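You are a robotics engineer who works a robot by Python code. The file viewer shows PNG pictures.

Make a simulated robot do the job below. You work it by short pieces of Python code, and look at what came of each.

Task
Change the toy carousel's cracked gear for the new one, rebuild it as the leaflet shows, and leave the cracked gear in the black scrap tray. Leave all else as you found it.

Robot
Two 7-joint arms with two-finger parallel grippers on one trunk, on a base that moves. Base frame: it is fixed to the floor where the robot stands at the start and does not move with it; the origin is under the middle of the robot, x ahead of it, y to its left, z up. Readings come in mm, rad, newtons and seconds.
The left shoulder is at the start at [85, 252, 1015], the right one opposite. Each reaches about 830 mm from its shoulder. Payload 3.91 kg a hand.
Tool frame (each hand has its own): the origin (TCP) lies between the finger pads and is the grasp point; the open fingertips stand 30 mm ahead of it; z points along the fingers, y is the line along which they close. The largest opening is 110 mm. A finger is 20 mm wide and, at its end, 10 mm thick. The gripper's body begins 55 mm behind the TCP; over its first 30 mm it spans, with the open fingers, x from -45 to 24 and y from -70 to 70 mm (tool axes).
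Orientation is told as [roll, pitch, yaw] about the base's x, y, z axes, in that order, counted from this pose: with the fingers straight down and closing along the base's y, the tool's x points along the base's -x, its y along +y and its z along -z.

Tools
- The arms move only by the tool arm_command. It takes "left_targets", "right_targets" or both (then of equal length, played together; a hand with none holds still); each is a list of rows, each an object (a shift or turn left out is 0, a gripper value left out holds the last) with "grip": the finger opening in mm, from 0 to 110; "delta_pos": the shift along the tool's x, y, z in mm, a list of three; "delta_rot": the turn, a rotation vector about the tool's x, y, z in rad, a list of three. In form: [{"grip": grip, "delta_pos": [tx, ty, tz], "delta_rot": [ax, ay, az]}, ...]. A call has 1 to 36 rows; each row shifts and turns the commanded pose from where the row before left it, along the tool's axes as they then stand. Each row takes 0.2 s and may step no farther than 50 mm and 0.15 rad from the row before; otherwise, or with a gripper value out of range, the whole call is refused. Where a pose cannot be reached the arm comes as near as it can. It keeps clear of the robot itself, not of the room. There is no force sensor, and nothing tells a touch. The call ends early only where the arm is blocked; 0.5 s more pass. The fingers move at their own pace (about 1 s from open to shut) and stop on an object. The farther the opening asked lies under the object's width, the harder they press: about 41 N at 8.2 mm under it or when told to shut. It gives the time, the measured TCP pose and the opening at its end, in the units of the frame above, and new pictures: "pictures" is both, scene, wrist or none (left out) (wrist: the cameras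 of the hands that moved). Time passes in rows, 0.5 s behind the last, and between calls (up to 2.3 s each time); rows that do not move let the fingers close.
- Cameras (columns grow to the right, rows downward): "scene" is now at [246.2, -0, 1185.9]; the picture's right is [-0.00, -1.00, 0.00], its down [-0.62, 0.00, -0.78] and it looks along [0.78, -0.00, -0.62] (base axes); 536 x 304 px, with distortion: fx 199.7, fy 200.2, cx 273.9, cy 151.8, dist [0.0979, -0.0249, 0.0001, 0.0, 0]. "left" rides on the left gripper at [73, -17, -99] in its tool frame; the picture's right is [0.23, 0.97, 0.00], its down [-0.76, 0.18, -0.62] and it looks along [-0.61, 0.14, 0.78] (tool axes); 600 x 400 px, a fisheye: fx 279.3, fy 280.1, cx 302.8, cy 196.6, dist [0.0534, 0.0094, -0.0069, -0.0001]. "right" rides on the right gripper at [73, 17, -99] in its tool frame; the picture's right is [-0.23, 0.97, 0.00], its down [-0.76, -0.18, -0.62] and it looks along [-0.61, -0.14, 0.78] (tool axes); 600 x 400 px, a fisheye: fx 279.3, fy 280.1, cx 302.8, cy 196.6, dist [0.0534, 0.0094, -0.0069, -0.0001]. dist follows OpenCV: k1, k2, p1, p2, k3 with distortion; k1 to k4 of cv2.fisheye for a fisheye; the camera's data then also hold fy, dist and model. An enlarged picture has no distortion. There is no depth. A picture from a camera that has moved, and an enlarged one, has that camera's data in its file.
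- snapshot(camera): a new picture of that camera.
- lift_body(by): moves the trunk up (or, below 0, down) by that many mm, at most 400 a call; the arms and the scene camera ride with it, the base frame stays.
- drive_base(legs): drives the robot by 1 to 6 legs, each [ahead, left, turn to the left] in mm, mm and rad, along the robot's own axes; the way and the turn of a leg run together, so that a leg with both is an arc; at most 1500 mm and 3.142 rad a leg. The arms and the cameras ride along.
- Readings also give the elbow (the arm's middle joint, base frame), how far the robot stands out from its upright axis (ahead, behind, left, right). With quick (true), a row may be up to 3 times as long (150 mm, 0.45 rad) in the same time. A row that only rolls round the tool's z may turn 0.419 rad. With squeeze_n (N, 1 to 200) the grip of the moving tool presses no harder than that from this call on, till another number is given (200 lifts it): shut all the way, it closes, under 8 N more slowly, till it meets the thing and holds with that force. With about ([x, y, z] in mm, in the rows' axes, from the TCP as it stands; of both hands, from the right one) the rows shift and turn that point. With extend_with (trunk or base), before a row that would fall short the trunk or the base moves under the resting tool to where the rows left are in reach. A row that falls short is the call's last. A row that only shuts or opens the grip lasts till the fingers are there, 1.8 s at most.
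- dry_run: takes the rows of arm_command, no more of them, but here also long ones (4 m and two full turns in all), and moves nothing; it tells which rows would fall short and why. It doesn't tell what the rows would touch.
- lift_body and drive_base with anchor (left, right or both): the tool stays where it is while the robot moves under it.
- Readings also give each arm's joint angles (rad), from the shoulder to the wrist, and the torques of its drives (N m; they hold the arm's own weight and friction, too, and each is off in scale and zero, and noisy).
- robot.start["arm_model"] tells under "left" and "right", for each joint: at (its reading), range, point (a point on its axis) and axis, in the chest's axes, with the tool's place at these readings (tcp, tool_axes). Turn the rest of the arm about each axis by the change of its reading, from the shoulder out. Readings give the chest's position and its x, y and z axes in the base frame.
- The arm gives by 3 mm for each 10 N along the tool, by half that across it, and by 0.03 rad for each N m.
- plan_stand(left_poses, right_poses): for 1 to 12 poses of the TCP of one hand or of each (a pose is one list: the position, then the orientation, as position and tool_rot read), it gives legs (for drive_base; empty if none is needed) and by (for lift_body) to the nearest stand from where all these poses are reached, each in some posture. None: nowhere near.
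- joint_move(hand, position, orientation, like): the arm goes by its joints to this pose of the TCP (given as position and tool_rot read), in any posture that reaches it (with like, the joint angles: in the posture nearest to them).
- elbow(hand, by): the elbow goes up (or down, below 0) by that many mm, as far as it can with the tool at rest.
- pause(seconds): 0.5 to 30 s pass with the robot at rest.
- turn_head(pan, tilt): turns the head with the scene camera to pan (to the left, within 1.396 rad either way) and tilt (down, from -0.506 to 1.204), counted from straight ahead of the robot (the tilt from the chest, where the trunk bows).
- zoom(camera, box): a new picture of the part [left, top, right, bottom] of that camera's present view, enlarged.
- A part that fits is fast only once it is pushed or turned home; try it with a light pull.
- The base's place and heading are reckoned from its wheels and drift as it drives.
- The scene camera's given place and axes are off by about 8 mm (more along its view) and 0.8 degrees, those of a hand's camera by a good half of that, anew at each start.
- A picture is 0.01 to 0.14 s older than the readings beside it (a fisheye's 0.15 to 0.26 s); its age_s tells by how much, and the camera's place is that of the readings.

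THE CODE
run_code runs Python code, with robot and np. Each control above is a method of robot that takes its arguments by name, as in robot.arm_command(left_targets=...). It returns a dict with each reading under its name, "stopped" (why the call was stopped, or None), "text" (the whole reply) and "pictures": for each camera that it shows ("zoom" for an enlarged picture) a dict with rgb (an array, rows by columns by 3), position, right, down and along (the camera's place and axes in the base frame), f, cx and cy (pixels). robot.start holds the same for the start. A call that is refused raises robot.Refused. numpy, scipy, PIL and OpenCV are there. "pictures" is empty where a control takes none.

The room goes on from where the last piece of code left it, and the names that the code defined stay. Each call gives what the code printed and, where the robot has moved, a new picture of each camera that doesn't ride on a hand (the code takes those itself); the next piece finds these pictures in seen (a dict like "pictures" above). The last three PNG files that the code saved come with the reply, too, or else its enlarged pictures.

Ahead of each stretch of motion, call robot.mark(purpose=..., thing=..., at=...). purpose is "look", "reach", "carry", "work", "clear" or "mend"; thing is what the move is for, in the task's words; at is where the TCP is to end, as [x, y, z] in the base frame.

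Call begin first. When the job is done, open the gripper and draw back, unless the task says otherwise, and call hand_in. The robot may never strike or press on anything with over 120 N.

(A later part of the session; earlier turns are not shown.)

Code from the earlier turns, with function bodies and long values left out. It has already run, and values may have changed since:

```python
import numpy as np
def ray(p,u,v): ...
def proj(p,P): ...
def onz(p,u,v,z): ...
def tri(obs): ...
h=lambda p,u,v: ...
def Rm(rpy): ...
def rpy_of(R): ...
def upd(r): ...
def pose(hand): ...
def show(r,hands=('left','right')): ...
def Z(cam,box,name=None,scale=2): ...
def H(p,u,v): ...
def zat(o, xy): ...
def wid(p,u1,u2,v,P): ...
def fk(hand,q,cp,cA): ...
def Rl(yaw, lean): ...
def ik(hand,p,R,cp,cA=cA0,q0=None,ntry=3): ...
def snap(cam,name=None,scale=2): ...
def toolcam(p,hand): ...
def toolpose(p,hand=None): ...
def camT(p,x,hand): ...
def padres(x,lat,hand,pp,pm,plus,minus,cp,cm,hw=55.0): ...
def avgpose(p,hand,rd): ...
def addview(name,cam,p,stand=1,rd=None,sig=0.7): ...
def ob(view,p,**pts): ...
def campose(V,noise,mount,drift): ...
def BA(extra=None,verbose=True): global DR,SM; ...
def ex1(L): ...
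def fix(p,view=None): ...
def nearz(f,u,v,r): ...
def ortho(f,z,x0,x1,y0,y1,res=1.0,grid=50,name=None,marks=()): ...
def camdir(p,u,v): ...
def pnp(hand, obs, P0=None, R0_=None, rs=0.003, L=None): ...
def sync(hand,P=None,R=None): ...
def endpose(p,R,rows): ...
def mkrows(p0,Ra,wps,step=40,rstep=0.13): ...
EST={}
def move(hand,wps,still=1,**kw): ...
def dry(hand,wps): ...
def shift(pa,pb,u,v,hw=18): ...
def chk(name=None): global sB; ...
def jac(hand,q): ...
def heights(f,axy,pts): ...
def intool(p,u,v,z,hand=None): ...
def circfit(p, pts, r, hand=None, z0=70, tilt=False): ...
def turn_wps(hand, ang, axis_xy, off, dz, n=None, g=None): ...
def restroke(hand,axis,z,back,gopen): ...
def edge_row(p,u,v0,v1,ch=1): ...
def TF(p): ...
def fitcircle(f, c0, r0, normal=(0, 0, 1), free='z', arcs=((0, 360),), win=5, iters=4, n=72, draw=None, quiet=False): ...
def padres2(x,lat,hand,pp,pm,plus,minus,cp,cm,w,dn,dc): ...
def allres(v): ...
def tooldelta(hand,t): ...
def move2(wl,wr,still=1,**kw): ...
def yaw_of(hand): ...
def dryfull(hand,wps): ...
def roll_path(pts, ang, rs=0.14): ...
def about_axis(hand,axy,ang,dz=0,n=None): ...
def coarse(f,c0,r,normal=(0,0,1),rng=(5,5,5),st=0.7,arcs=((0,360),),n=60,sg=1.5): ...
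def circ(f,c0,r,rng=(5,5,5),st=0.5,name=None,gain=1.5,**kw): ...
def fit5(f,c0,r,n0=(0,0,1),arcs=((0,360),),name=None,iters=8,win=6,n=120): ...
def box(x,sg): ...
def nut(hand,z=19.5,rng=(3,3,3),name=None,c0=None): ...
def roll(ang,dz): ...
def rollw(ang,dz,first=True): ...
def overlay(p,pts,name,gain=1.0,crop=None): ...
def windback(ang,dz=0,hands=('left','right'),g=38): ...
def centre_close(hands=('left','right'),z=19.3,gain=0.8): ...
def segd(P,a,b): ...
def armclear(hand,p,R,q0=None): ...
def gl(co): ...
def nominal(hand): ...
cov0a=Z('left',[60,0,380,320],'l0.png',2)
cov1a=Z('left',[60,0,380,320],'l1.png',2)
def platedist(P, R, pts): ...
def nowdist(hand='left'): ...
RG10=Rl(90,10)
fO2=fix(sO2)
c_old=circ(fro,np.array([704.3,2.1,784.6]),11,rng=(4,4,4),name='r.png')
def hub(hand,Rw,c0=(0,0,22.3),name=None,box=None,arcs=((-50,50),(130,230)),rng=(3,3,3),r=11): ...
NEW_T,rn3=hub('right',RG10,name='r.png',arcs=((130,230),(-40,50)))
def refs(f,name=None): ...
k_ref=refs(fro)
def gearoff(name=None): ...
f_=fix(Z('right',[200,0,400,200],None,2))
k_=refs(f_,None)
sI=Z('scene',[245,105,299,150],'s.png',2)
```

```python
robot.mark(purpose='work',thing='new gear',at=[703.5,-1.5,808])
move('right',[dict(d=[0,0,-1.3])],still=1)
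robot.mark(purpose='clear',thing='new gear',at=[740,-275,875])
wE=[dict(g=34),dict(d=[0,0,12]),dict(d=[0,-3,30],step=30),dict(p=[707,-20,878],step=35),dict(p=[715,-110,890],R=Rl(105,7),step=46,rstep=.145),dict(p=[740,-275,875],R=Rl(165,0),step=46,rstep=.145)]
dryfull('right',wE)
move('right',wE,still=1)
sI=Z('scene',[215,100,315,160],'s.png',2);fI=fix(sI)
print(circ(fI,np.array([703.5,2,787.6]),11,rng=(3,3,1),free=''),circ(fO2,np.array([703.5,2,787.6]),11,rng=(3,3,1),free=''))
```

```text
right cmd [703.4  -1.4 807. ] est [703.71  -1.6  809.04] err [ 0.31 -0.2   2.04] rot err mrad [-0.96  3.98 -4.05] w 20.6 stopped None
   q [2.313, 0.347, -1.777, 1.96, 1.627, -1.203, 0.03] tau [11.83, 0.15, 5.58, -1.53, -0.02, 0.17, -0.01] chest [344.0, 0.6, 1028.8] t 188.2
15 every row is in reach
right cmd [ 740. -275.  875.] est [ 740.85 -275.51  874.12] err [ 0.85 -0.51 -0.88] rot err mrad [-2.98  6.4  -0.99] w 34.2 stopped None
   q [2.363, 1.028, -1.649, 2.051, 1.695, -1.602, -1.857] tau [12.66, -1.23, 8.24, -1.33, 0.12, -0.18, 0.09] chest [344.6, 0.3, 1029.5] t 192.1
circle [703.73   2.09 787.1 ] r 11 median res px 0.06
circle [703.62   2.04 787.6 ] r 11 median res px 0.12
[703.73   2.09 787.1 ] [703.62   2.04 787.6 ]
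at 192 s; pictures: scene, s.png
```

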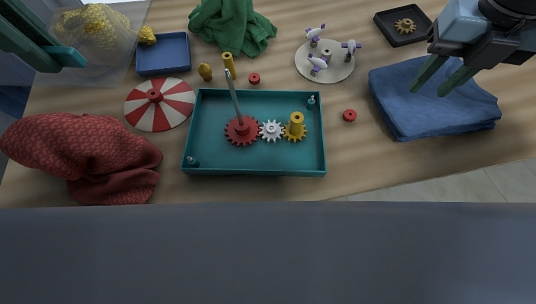

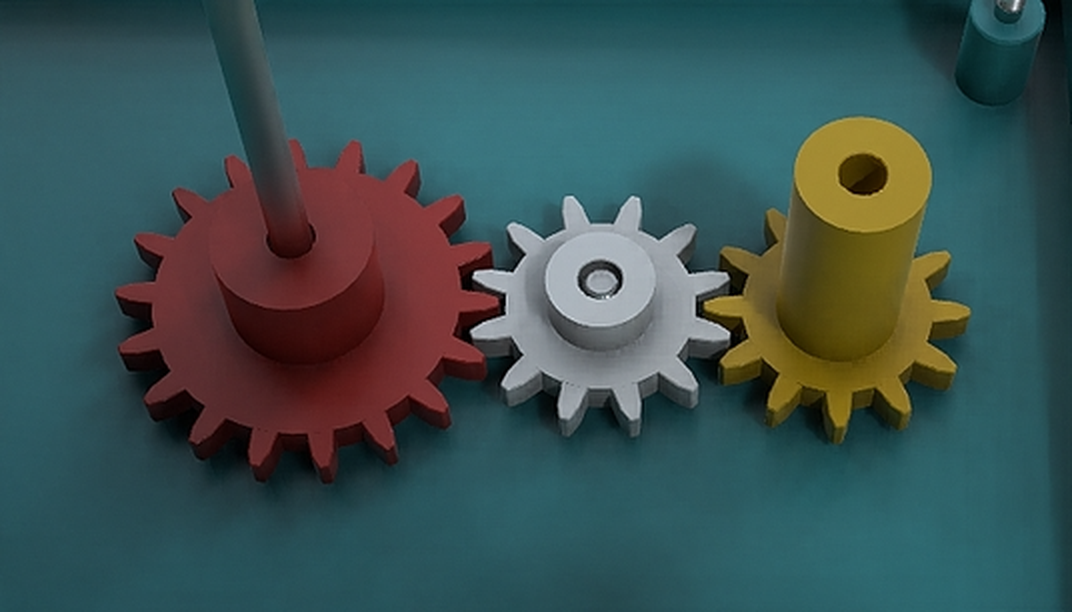

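```python
cv_=Z('left',[60,0,380,320],'l0.png',2)
wF=[dict(p=[680,210,990],step=30),dict(p=[650,-5,990],step=45),dict(p=[639,-25,987],step=25),dict(p=[636,-28.5,980],step=10)]
dryfull('left',wF+[dict(p=[636,-28.5,870],step=30)])
robot.mark(purpose='carry',thing='clear cover',at=[635,-29,826])
move('left',wF,still=2)
sc=Z('scene',[180,20,290,110],'s.png',2)
```

```text
13 every row is in reach
left cmd [636.  -28.5 980. ] est [635.67 -29.66 976.5 ] err [-0.33 -1.16 -3.5 ] rot err mrad [-1.5  -6.68  1.38] w 11.5 stopped None
   q [2.545, 0.161, -1.45, 1.908, -1.175, 1.614, 0.178] tau [16.42, 1.57, 7.57, -3.78, -0.12, 0.11, -0.01] chest [344.3, -1.1, 1030.5] t 194.5
at 195 s; pictures: scene, l0.png, s.png
```

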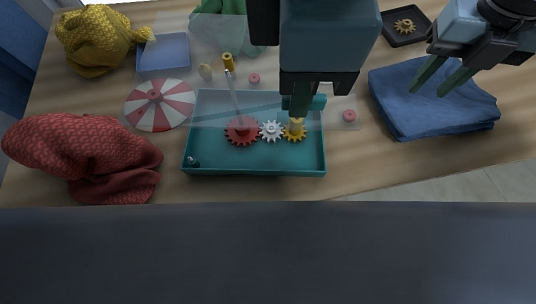

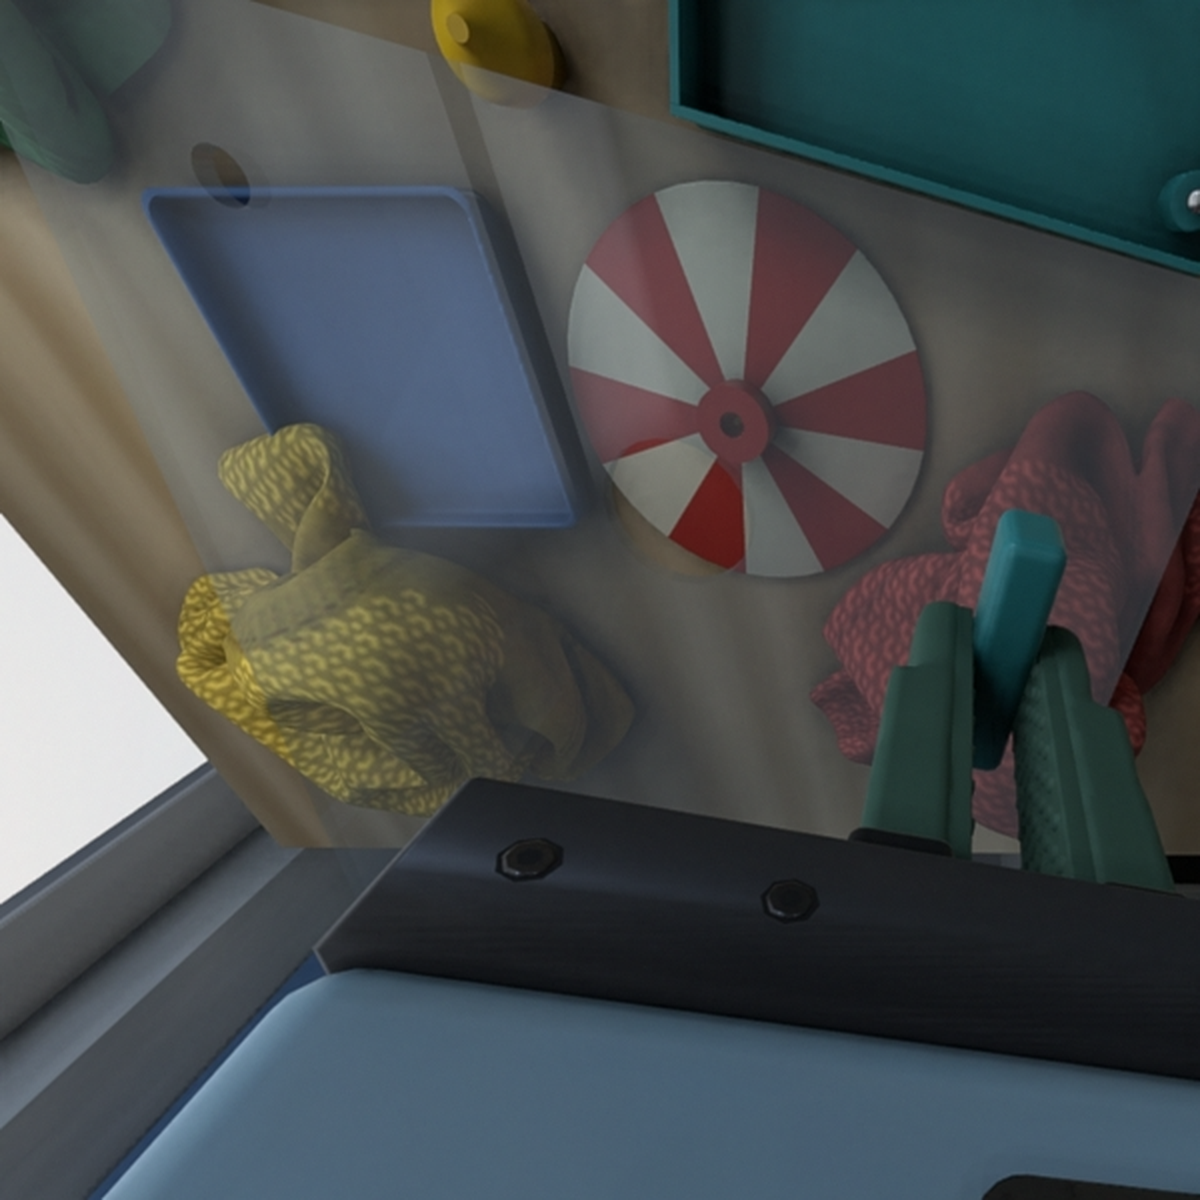

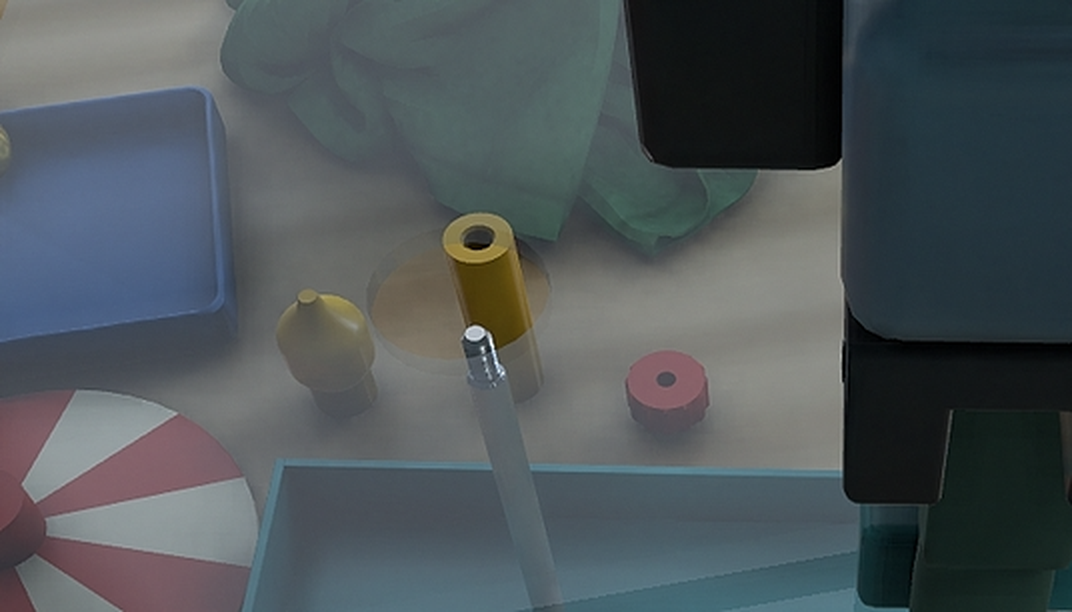

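```python
move('left',[dict(p=[635.7,-28.3,955],step=15),dict(p=[635.5,-28,890],step=33),dict(p=[635.5,-28,869],step=12)],still=3)
cv2_=Z('left',[60,0,380,320],None,2)
def covrefs(p,zk,name=None):
    # knob top and stud B tip in the tool frame
    T_=TF(p);d=[]
    k=coarse(T_,np.array([15.5,-67.5,zk]),12.5,(0,0,1),(4,4,4),0.5,((0,360),));k,_=fitcircle(T_,k,12.5,win=3,draw=d)
    if name: overlay(T_,d,name,1.5)
    return k
k0=covrefs(cov0a,0.5,'l0.png');k1=covrefs(cov1a,23);k2=covrefs(cv2_,EST['left'][0][2]-825.3,'l.png')
```

```text
left cmd [635.5 -28.  869. ] est [637.06 -27.3  868.67] err [ 1.56  0.7  -0.33] rot err mrad [ 0.14 -6.97  1.93] w 11.5 stopped None
   q [2.405, 0.159, -1.63, 2.009, -1.384, 1.457, 0.232] tau [17.96, 0.15, 8.06, -2.67, -0.04, 0.2, -0.07] chest [345.3, 0.2, 1027.9] t 196.4
circle [ 14.57 -66.9    1.24] r 12.5 median res px 0.1
circle [ 13.58 -65.89  23.54] r 12.5 median res px 0.04
circle [ 16.9  -64.47  44.02] r 12.5 median res px 0.01
at 196 s; pictures: scene, l0.png, l.png
```

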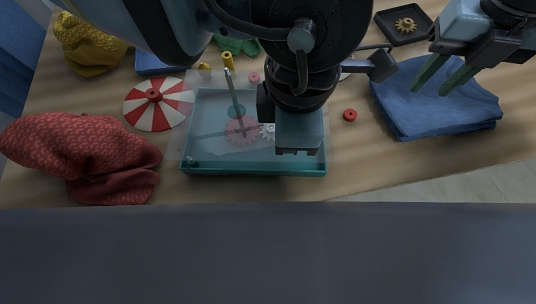

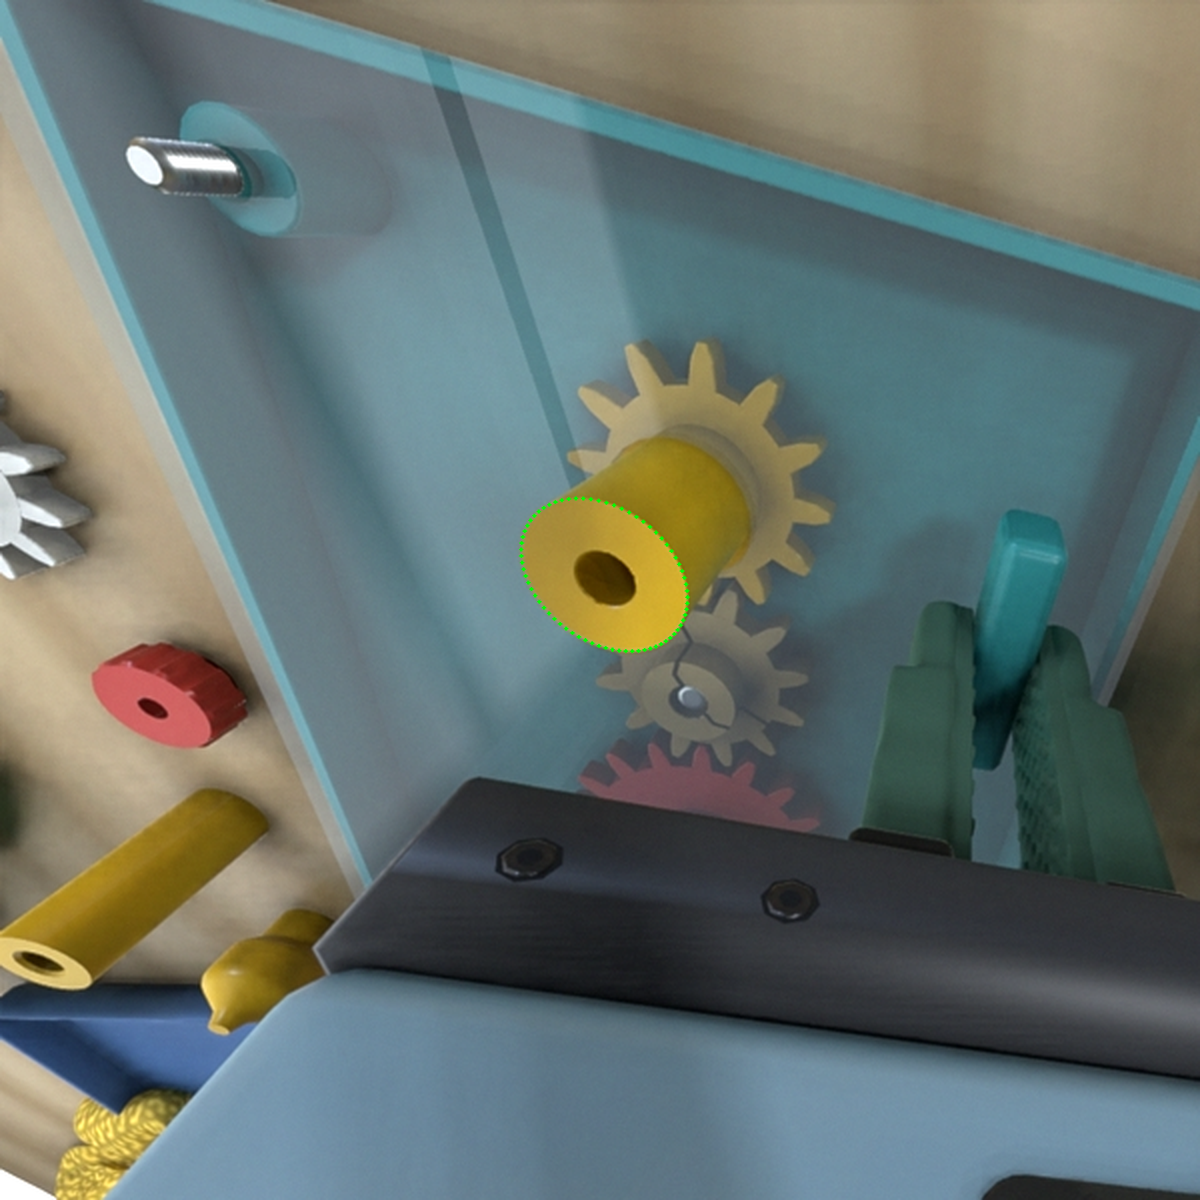

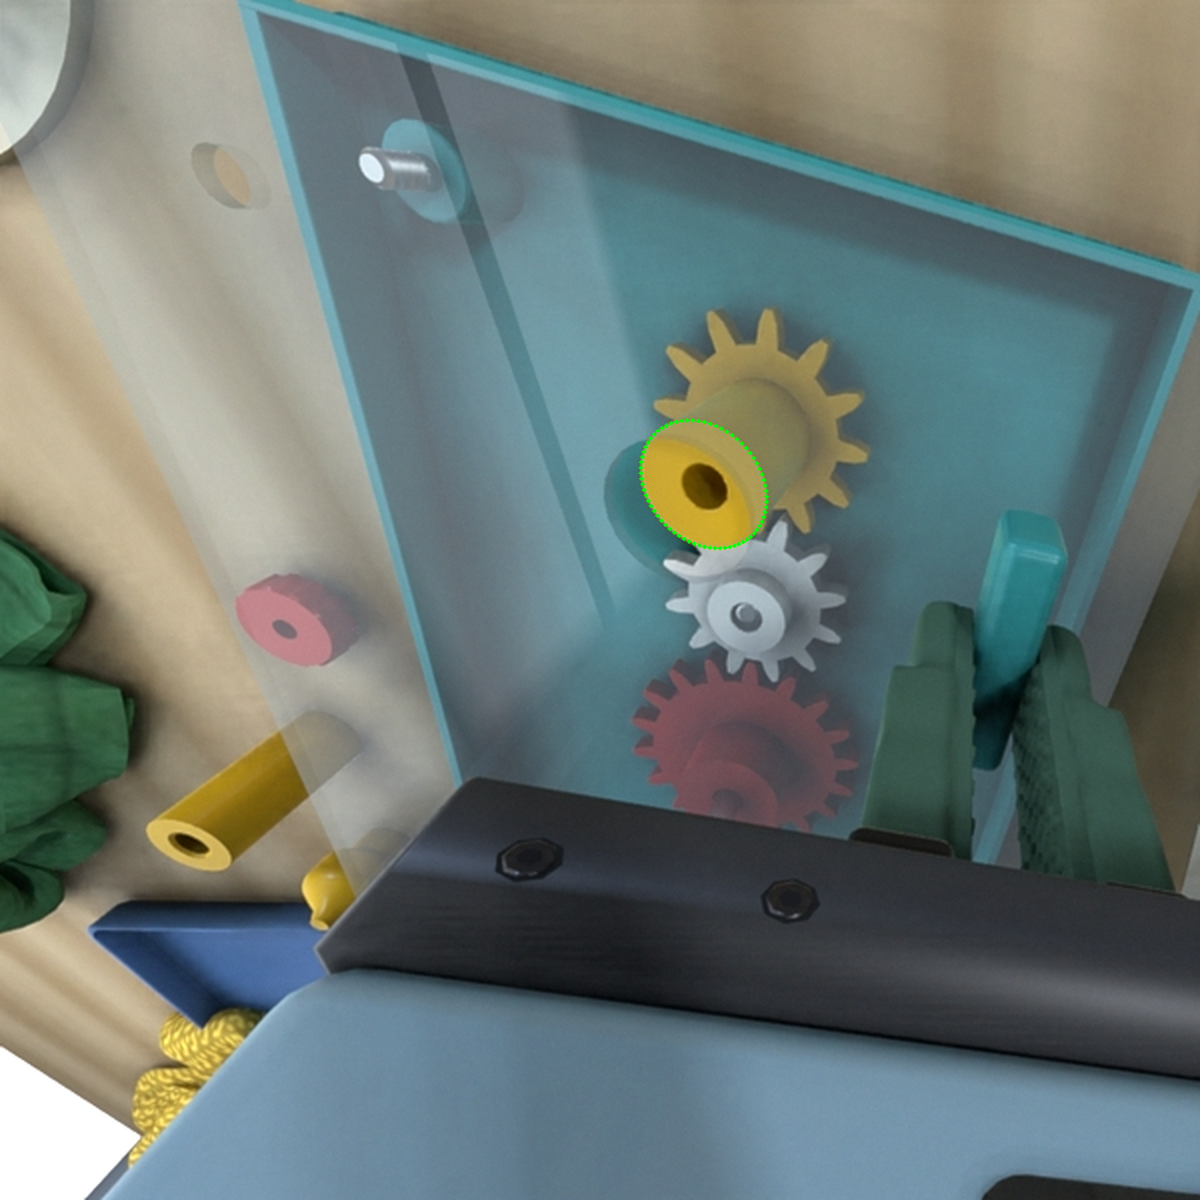

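```python
move('left',[dict(d=[-2.0,-2.1,-3]),dict(d=[0,0,-2.5])],still=3)
cv3_=Z('left',[60,0,380,320],None,2)
k3=covrefs(cv3_,EST['left'][0][2]-824.8,'l.png');print(tooldelta('left',np.r_[(k3-k0)[:2],0]))
```

```text
left cmd [633.5 -30.1 863.5] est [634.95 -30.1  863.1 ] err [ 1.45 -0.   -0.4 ] rot err mrad [ 0.57 -6.91  1.32] w 11.5 stopped None
   q [2.396, 0.15, -1.639, 2.011, -1.398, 1.449, 0.244] tau [16.88, 0.3, 7.91, -2.55, -0.09, 0.23, -0.02] chest [345.3, 0.2, 1027.9] t 197.5
circle [ 14.22 -67.42  38.59] r 12.5 median res px 0.17
[0.52 0.33 0.  ]
at 198 s; pictures: scene, l.png
```

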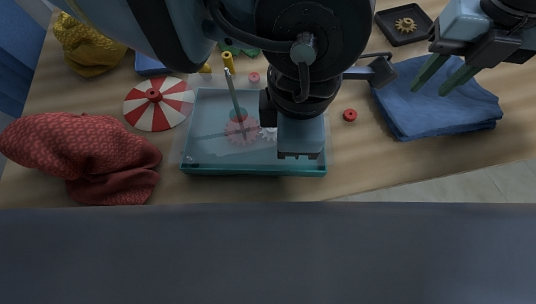

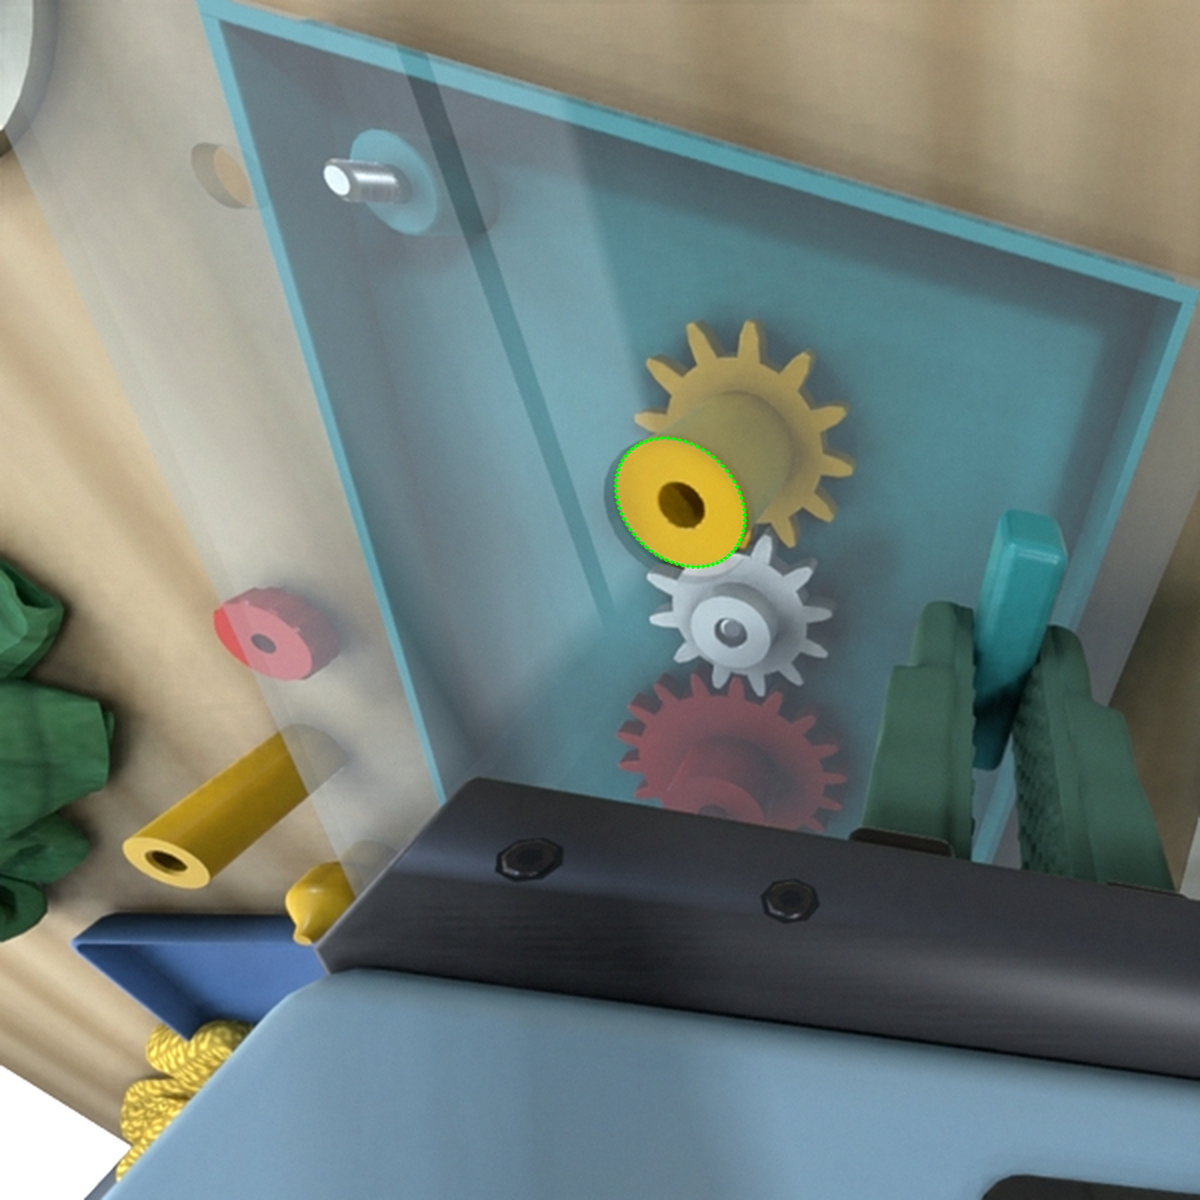

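```python
move('left',[dict(d=[0.3,0.4,-4]),dict(d=[0,0.2,-7]),dict(d=[0,0.1,-7.5])],still=3)
cv4_=Z('left',[60,0,380,320],None,2)
k4=covrefs(cv4_,EST['left'][0][2]-824.8,'l.png');print(tooldelta('left',np.r_[(k4-k0)[:2],0]))
sA_=Z('scene',[172,140,222,178],'s.png',2)
lB_=Z('left',[95,50,165,120],'l2.png',2)
```

```text
left cmd [633.8 -29.4 845. ] est [636.19 -29.38 845.11] err [2.39 0.02 0.11] rot err mrad [ 0.21 -7.58  0.92] w 11.5 stopped None
   q [2.368, 0.147, -1.67, 2.018, -1.44, 1.428, 0.251] tau [17.74, 0.64, 8.13, -2.28, -0.03, 0.17, -0.03] chest [345.3, 0.2, 1027.9] t 198.8
circle [ 14.68 -67.15  20.64] r 12.5 median res px 0.16
[ 0.25 -0.12  0.  ]
at 199 s; pictures: scene, l.png, s.png, l2.png
```

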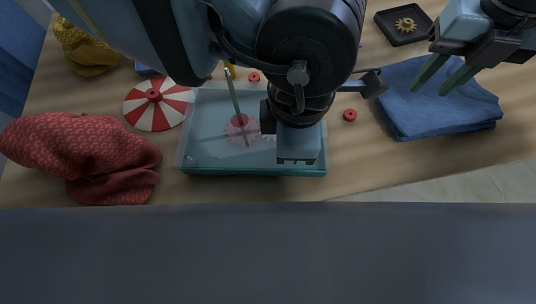

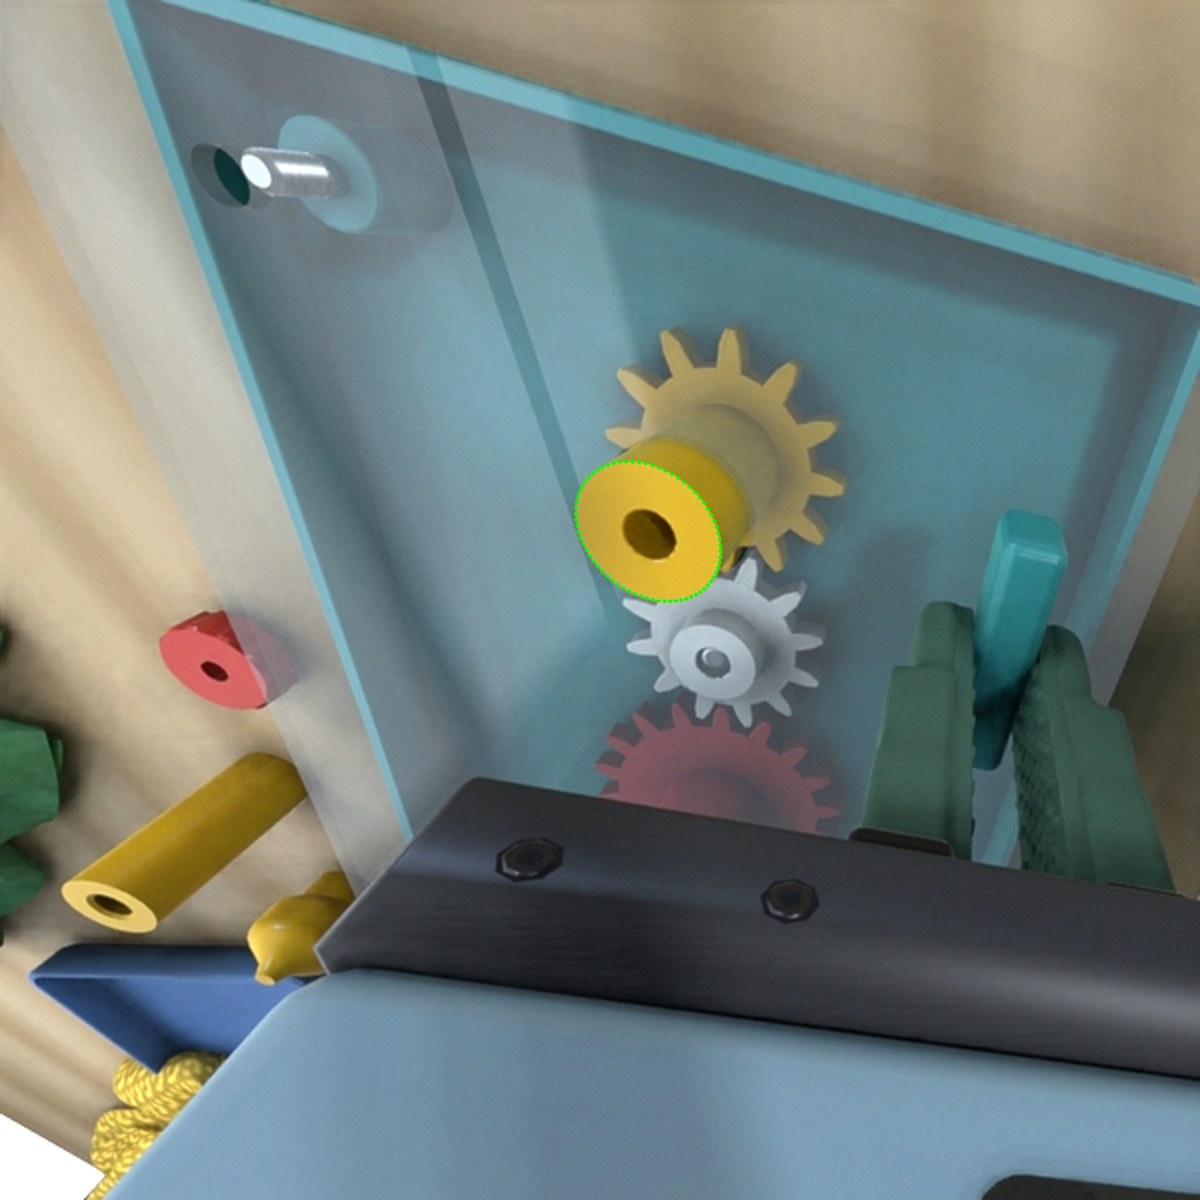

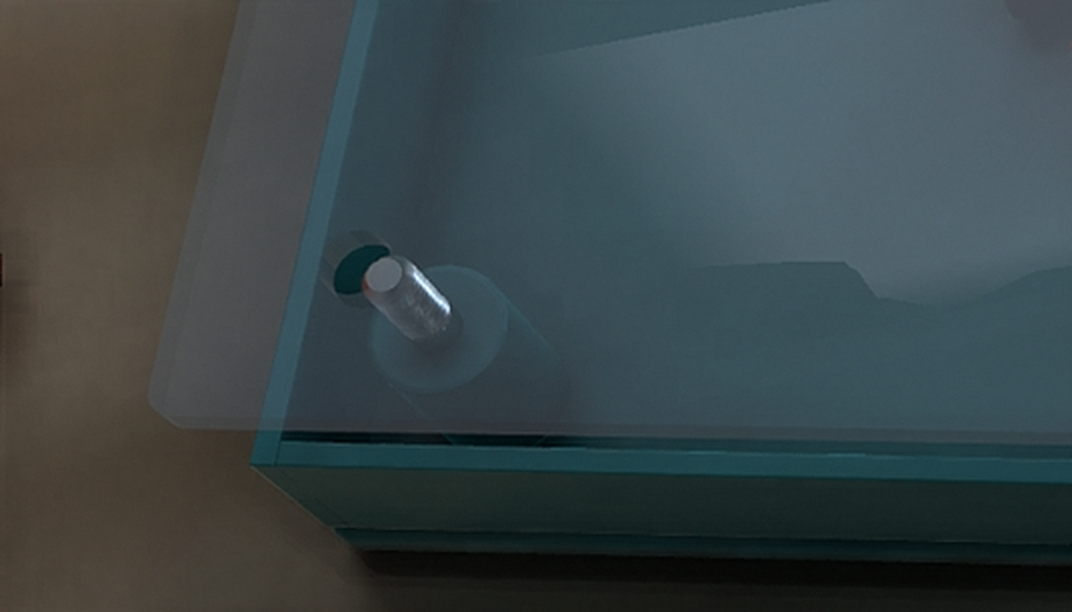

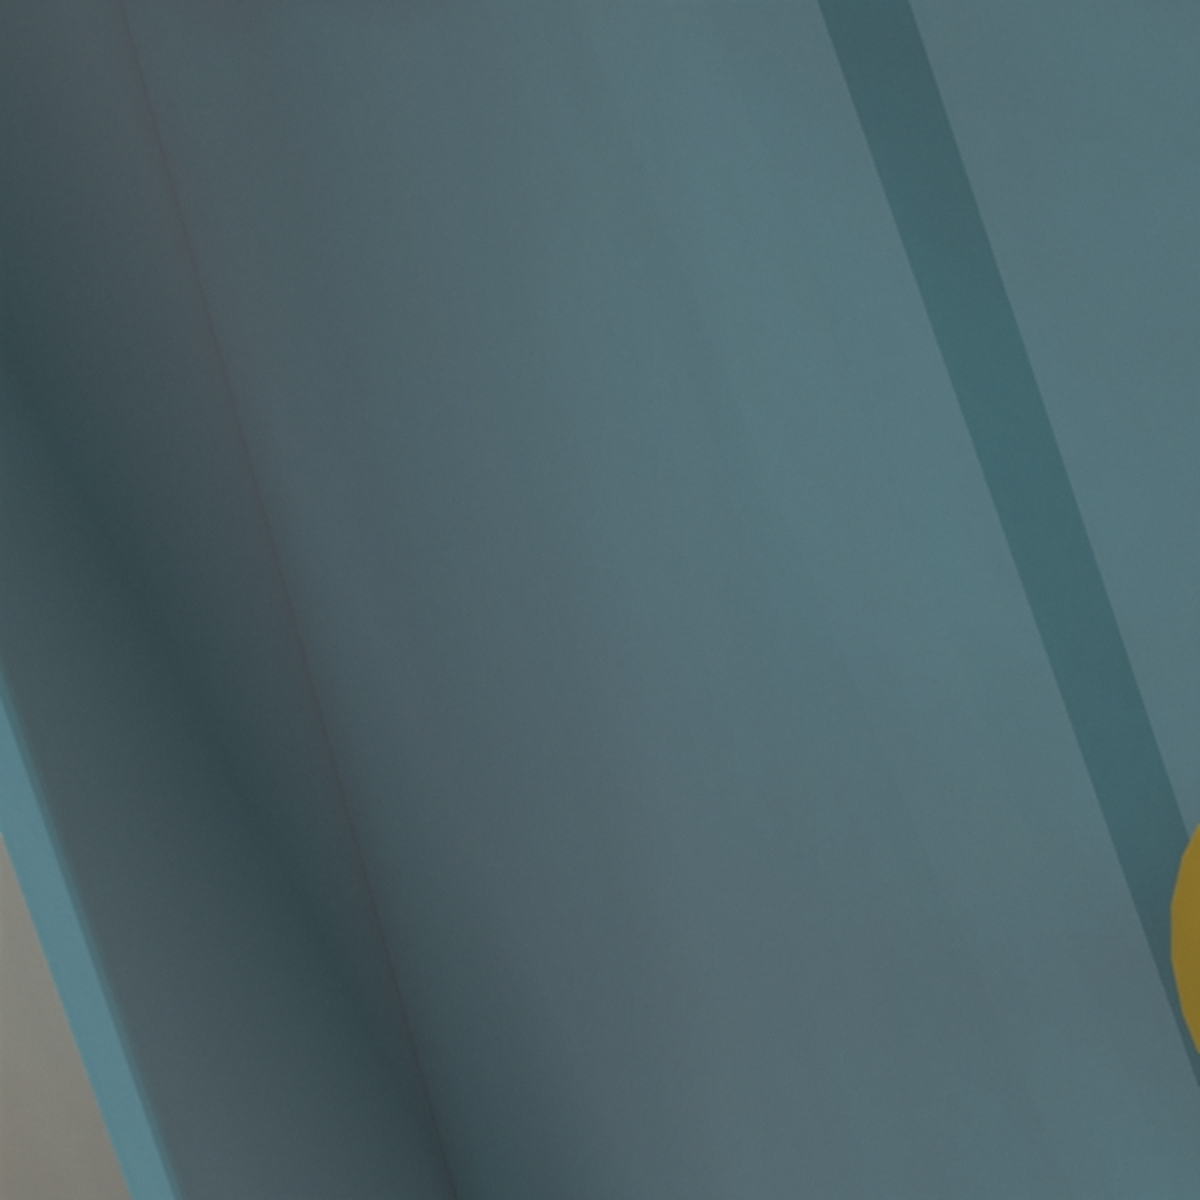

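```python
sA2=Z('scene',[180,150,204,168],'s.png',2);fA2=fix(sA2)
lB2=Z('left',[120,15,190,75],'l2.png',2);TB2=TF(lB2)
T0=TF(cov0a);T4=TF(cv4_)
for zt_ in (18,20,22):
    print(zt_,onz(*H(T0,146,162),zt_),onz(*H(T4,257,171),zt_+k4[2]-k0[2]))
```

```text
18 [  52.15 -128.93   18.  ] [  51.85 -129.85   37.4 ]
20 [  51.85 -130.71   20.  ] [  51.59 -131.4    39.4 ]
22 [  51.54 -132.5    22.  ] [  51.32 -132.95   41.4 ]
at 199 s; pictures: s.png, l2.png
```

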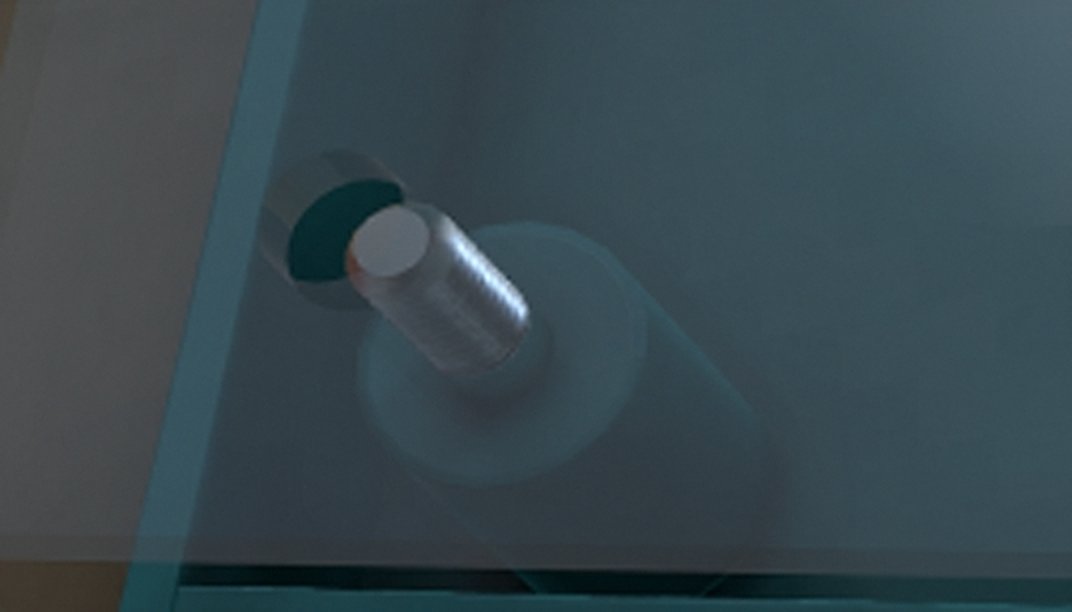

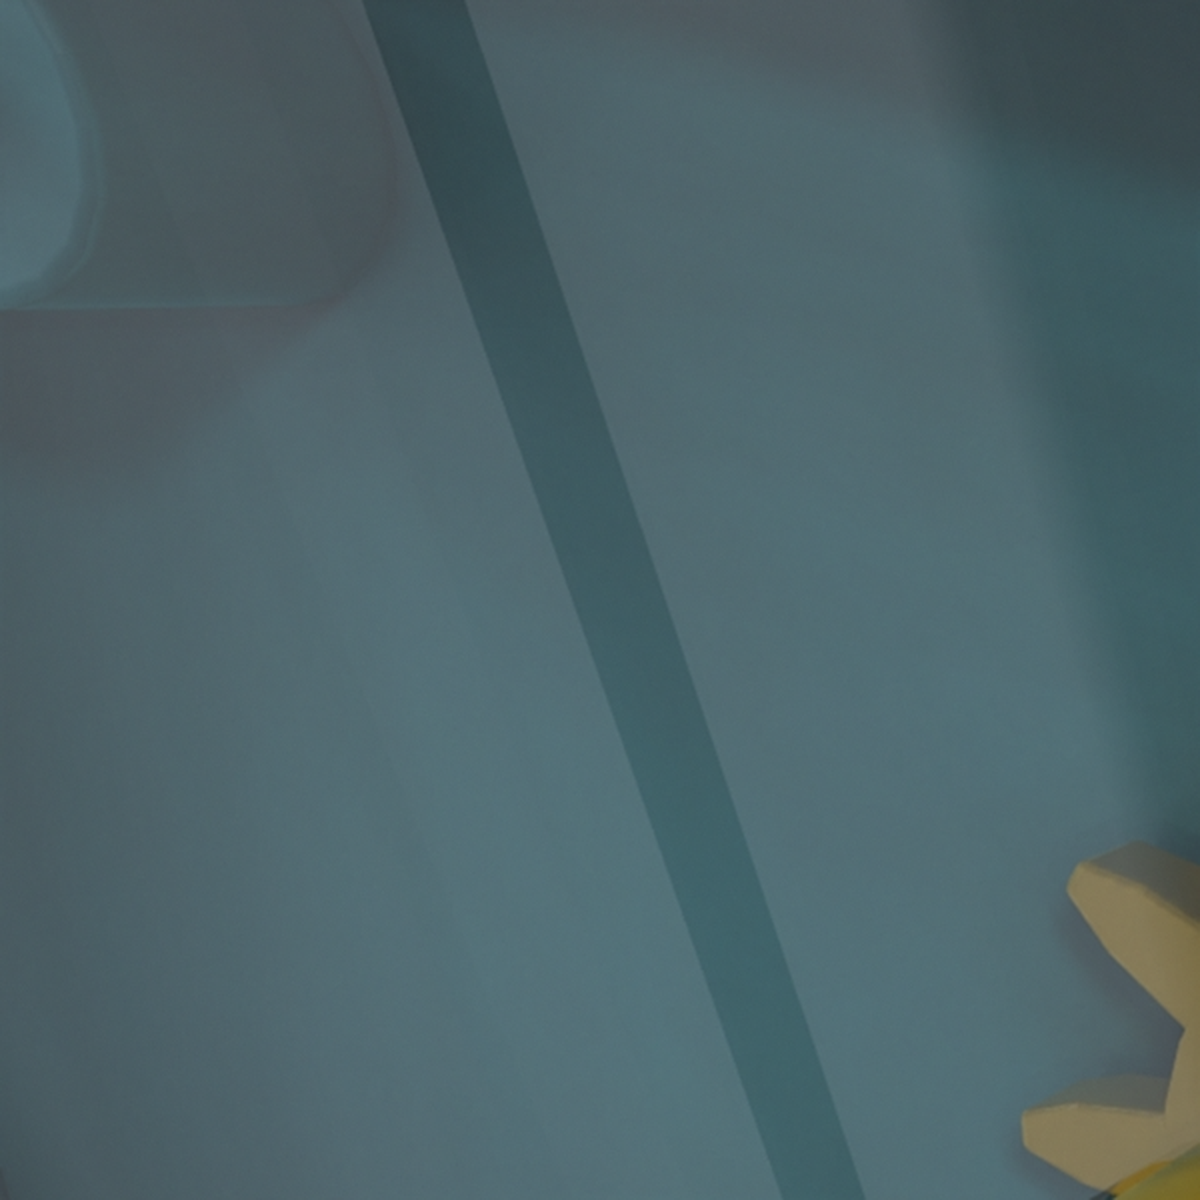

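```python
for zt_ in (803,805,807):
    print('tip',zt_,onz(*H(fA2,391,241),zt_))
print('pillar top',onz(*H(fA2,503,353),790.5))
for zb_ in (807,808,809,810):
    print('hole bottom',zb_,onz(*H(fA2,360,244),zb_),'top',onz(*H(fA2,333,215),zb_+4))
ortho(fA2,809,615,645,135,170,0.04,2,'o.png')
sR_=Z('scene',[222,105,258,135],'s.png',2);fR_=fix(sR_)
ortho(fR_,809,675,735,35,95,0.08,5,'o2.png');
```

```text
tip 803 [632.84 151.53 803.  ]
tip 805 [632.   150.64 805.  ]
tip 807 [631.16 149.75 807.  ]
pillar top [631.29 149.82 790.5 ]
hole bottom 807 [631.   151.36 807.  ] top [631.   151.25 811.  ]
hole bottom 808 [630.58 150.91 808.  ] top [630.57 150.79 812.  ]
hole bottom 809 [630.17 150.46 809.  ] top [630.15 150.34 813.  ]
hole bottom 810 [629.75 150.01 810.  ] top [629.72 149.88 814.  ]
at 199 s; pictures: o.png, s.png, o2.png
```

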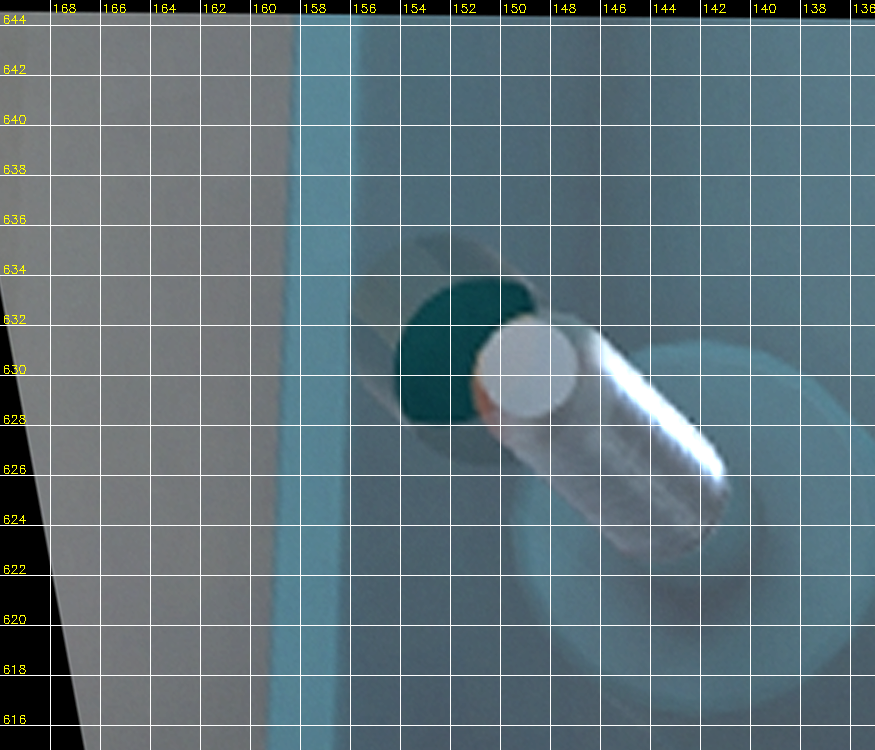

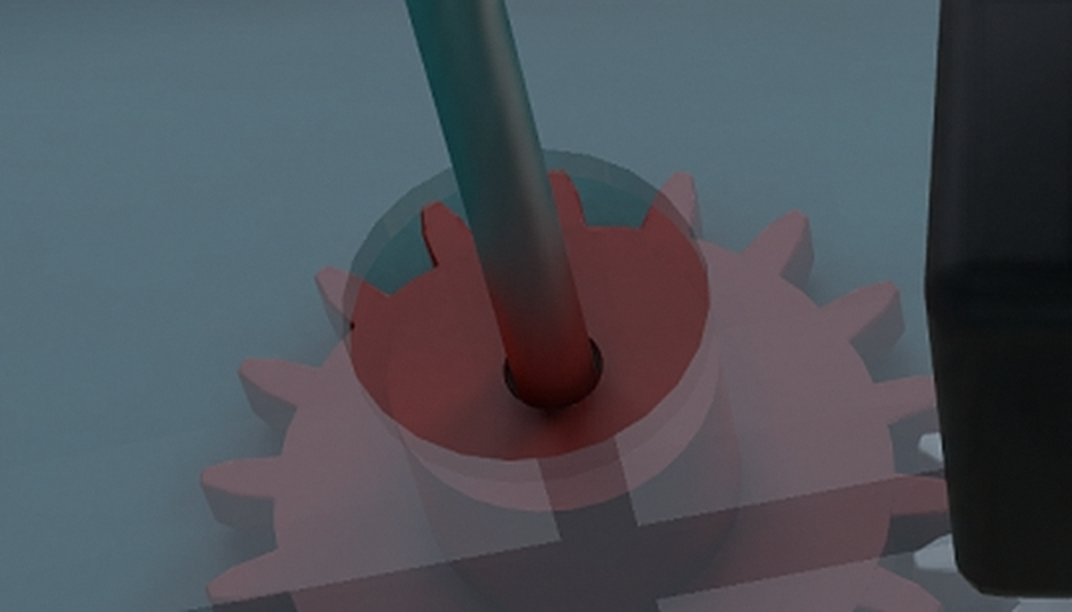

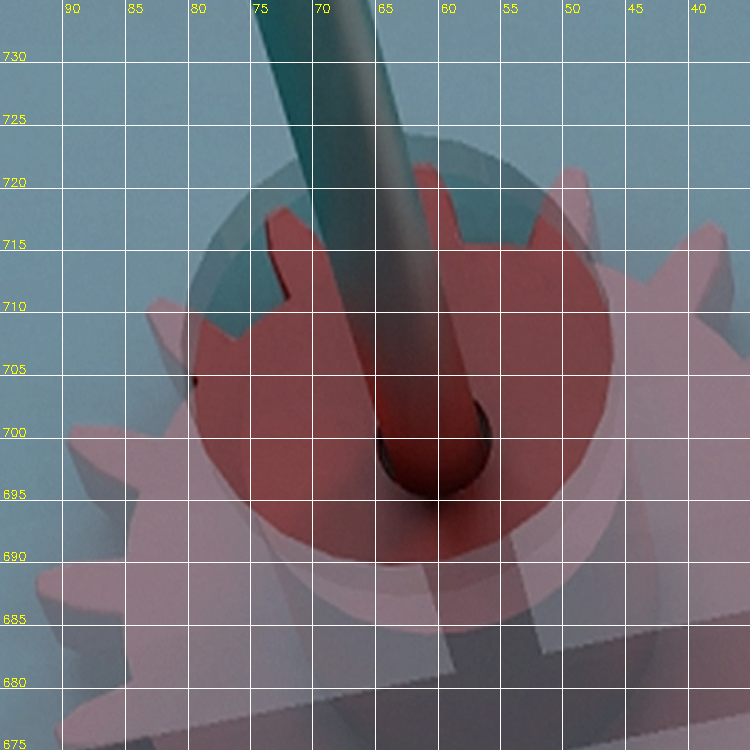

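```python
RC2=Rl(88.1,0)
move('left',[dict(d=[0.4,0.0,-1.5],R=RC2),dict(d=[0,0,-3]),dict(d=[0,0,-3.5])],still=3)
cv5_=Z('left',[60,0,380,320],None,2)
k5=covrefs(cv5_,EST['left'][0][2]-824.8,'l.png');print(tooldelta('left',np.r_[(k5-k0)[:2],0]))
sA2=Z('scene',[176,148,208,172],'s.png',2)
```

```text
left cmd [634.2 -29.4 837. ] est [635.93 -30.04 837.71] err [ 1.73 -0.64  0.71] rot err mrad [-2.06 -7.27  1.59] w 11.5 stopped None
   q [2.354, 0.145, -1.684, 2.018, -1.457, 1.419, 0.253] tau [17.6, 0.48, 7.96, -1.98, -0.01, 0.17, 0.06] chest [345.4, 0.2, 1027.9] t 200.1
circle [ 14.63 -67.02  12.52] r 12.5 median res px 0.22
[ 0.12 -0.07  0.  ]
at 200 s; pictures: scene, l.png, s.png
```

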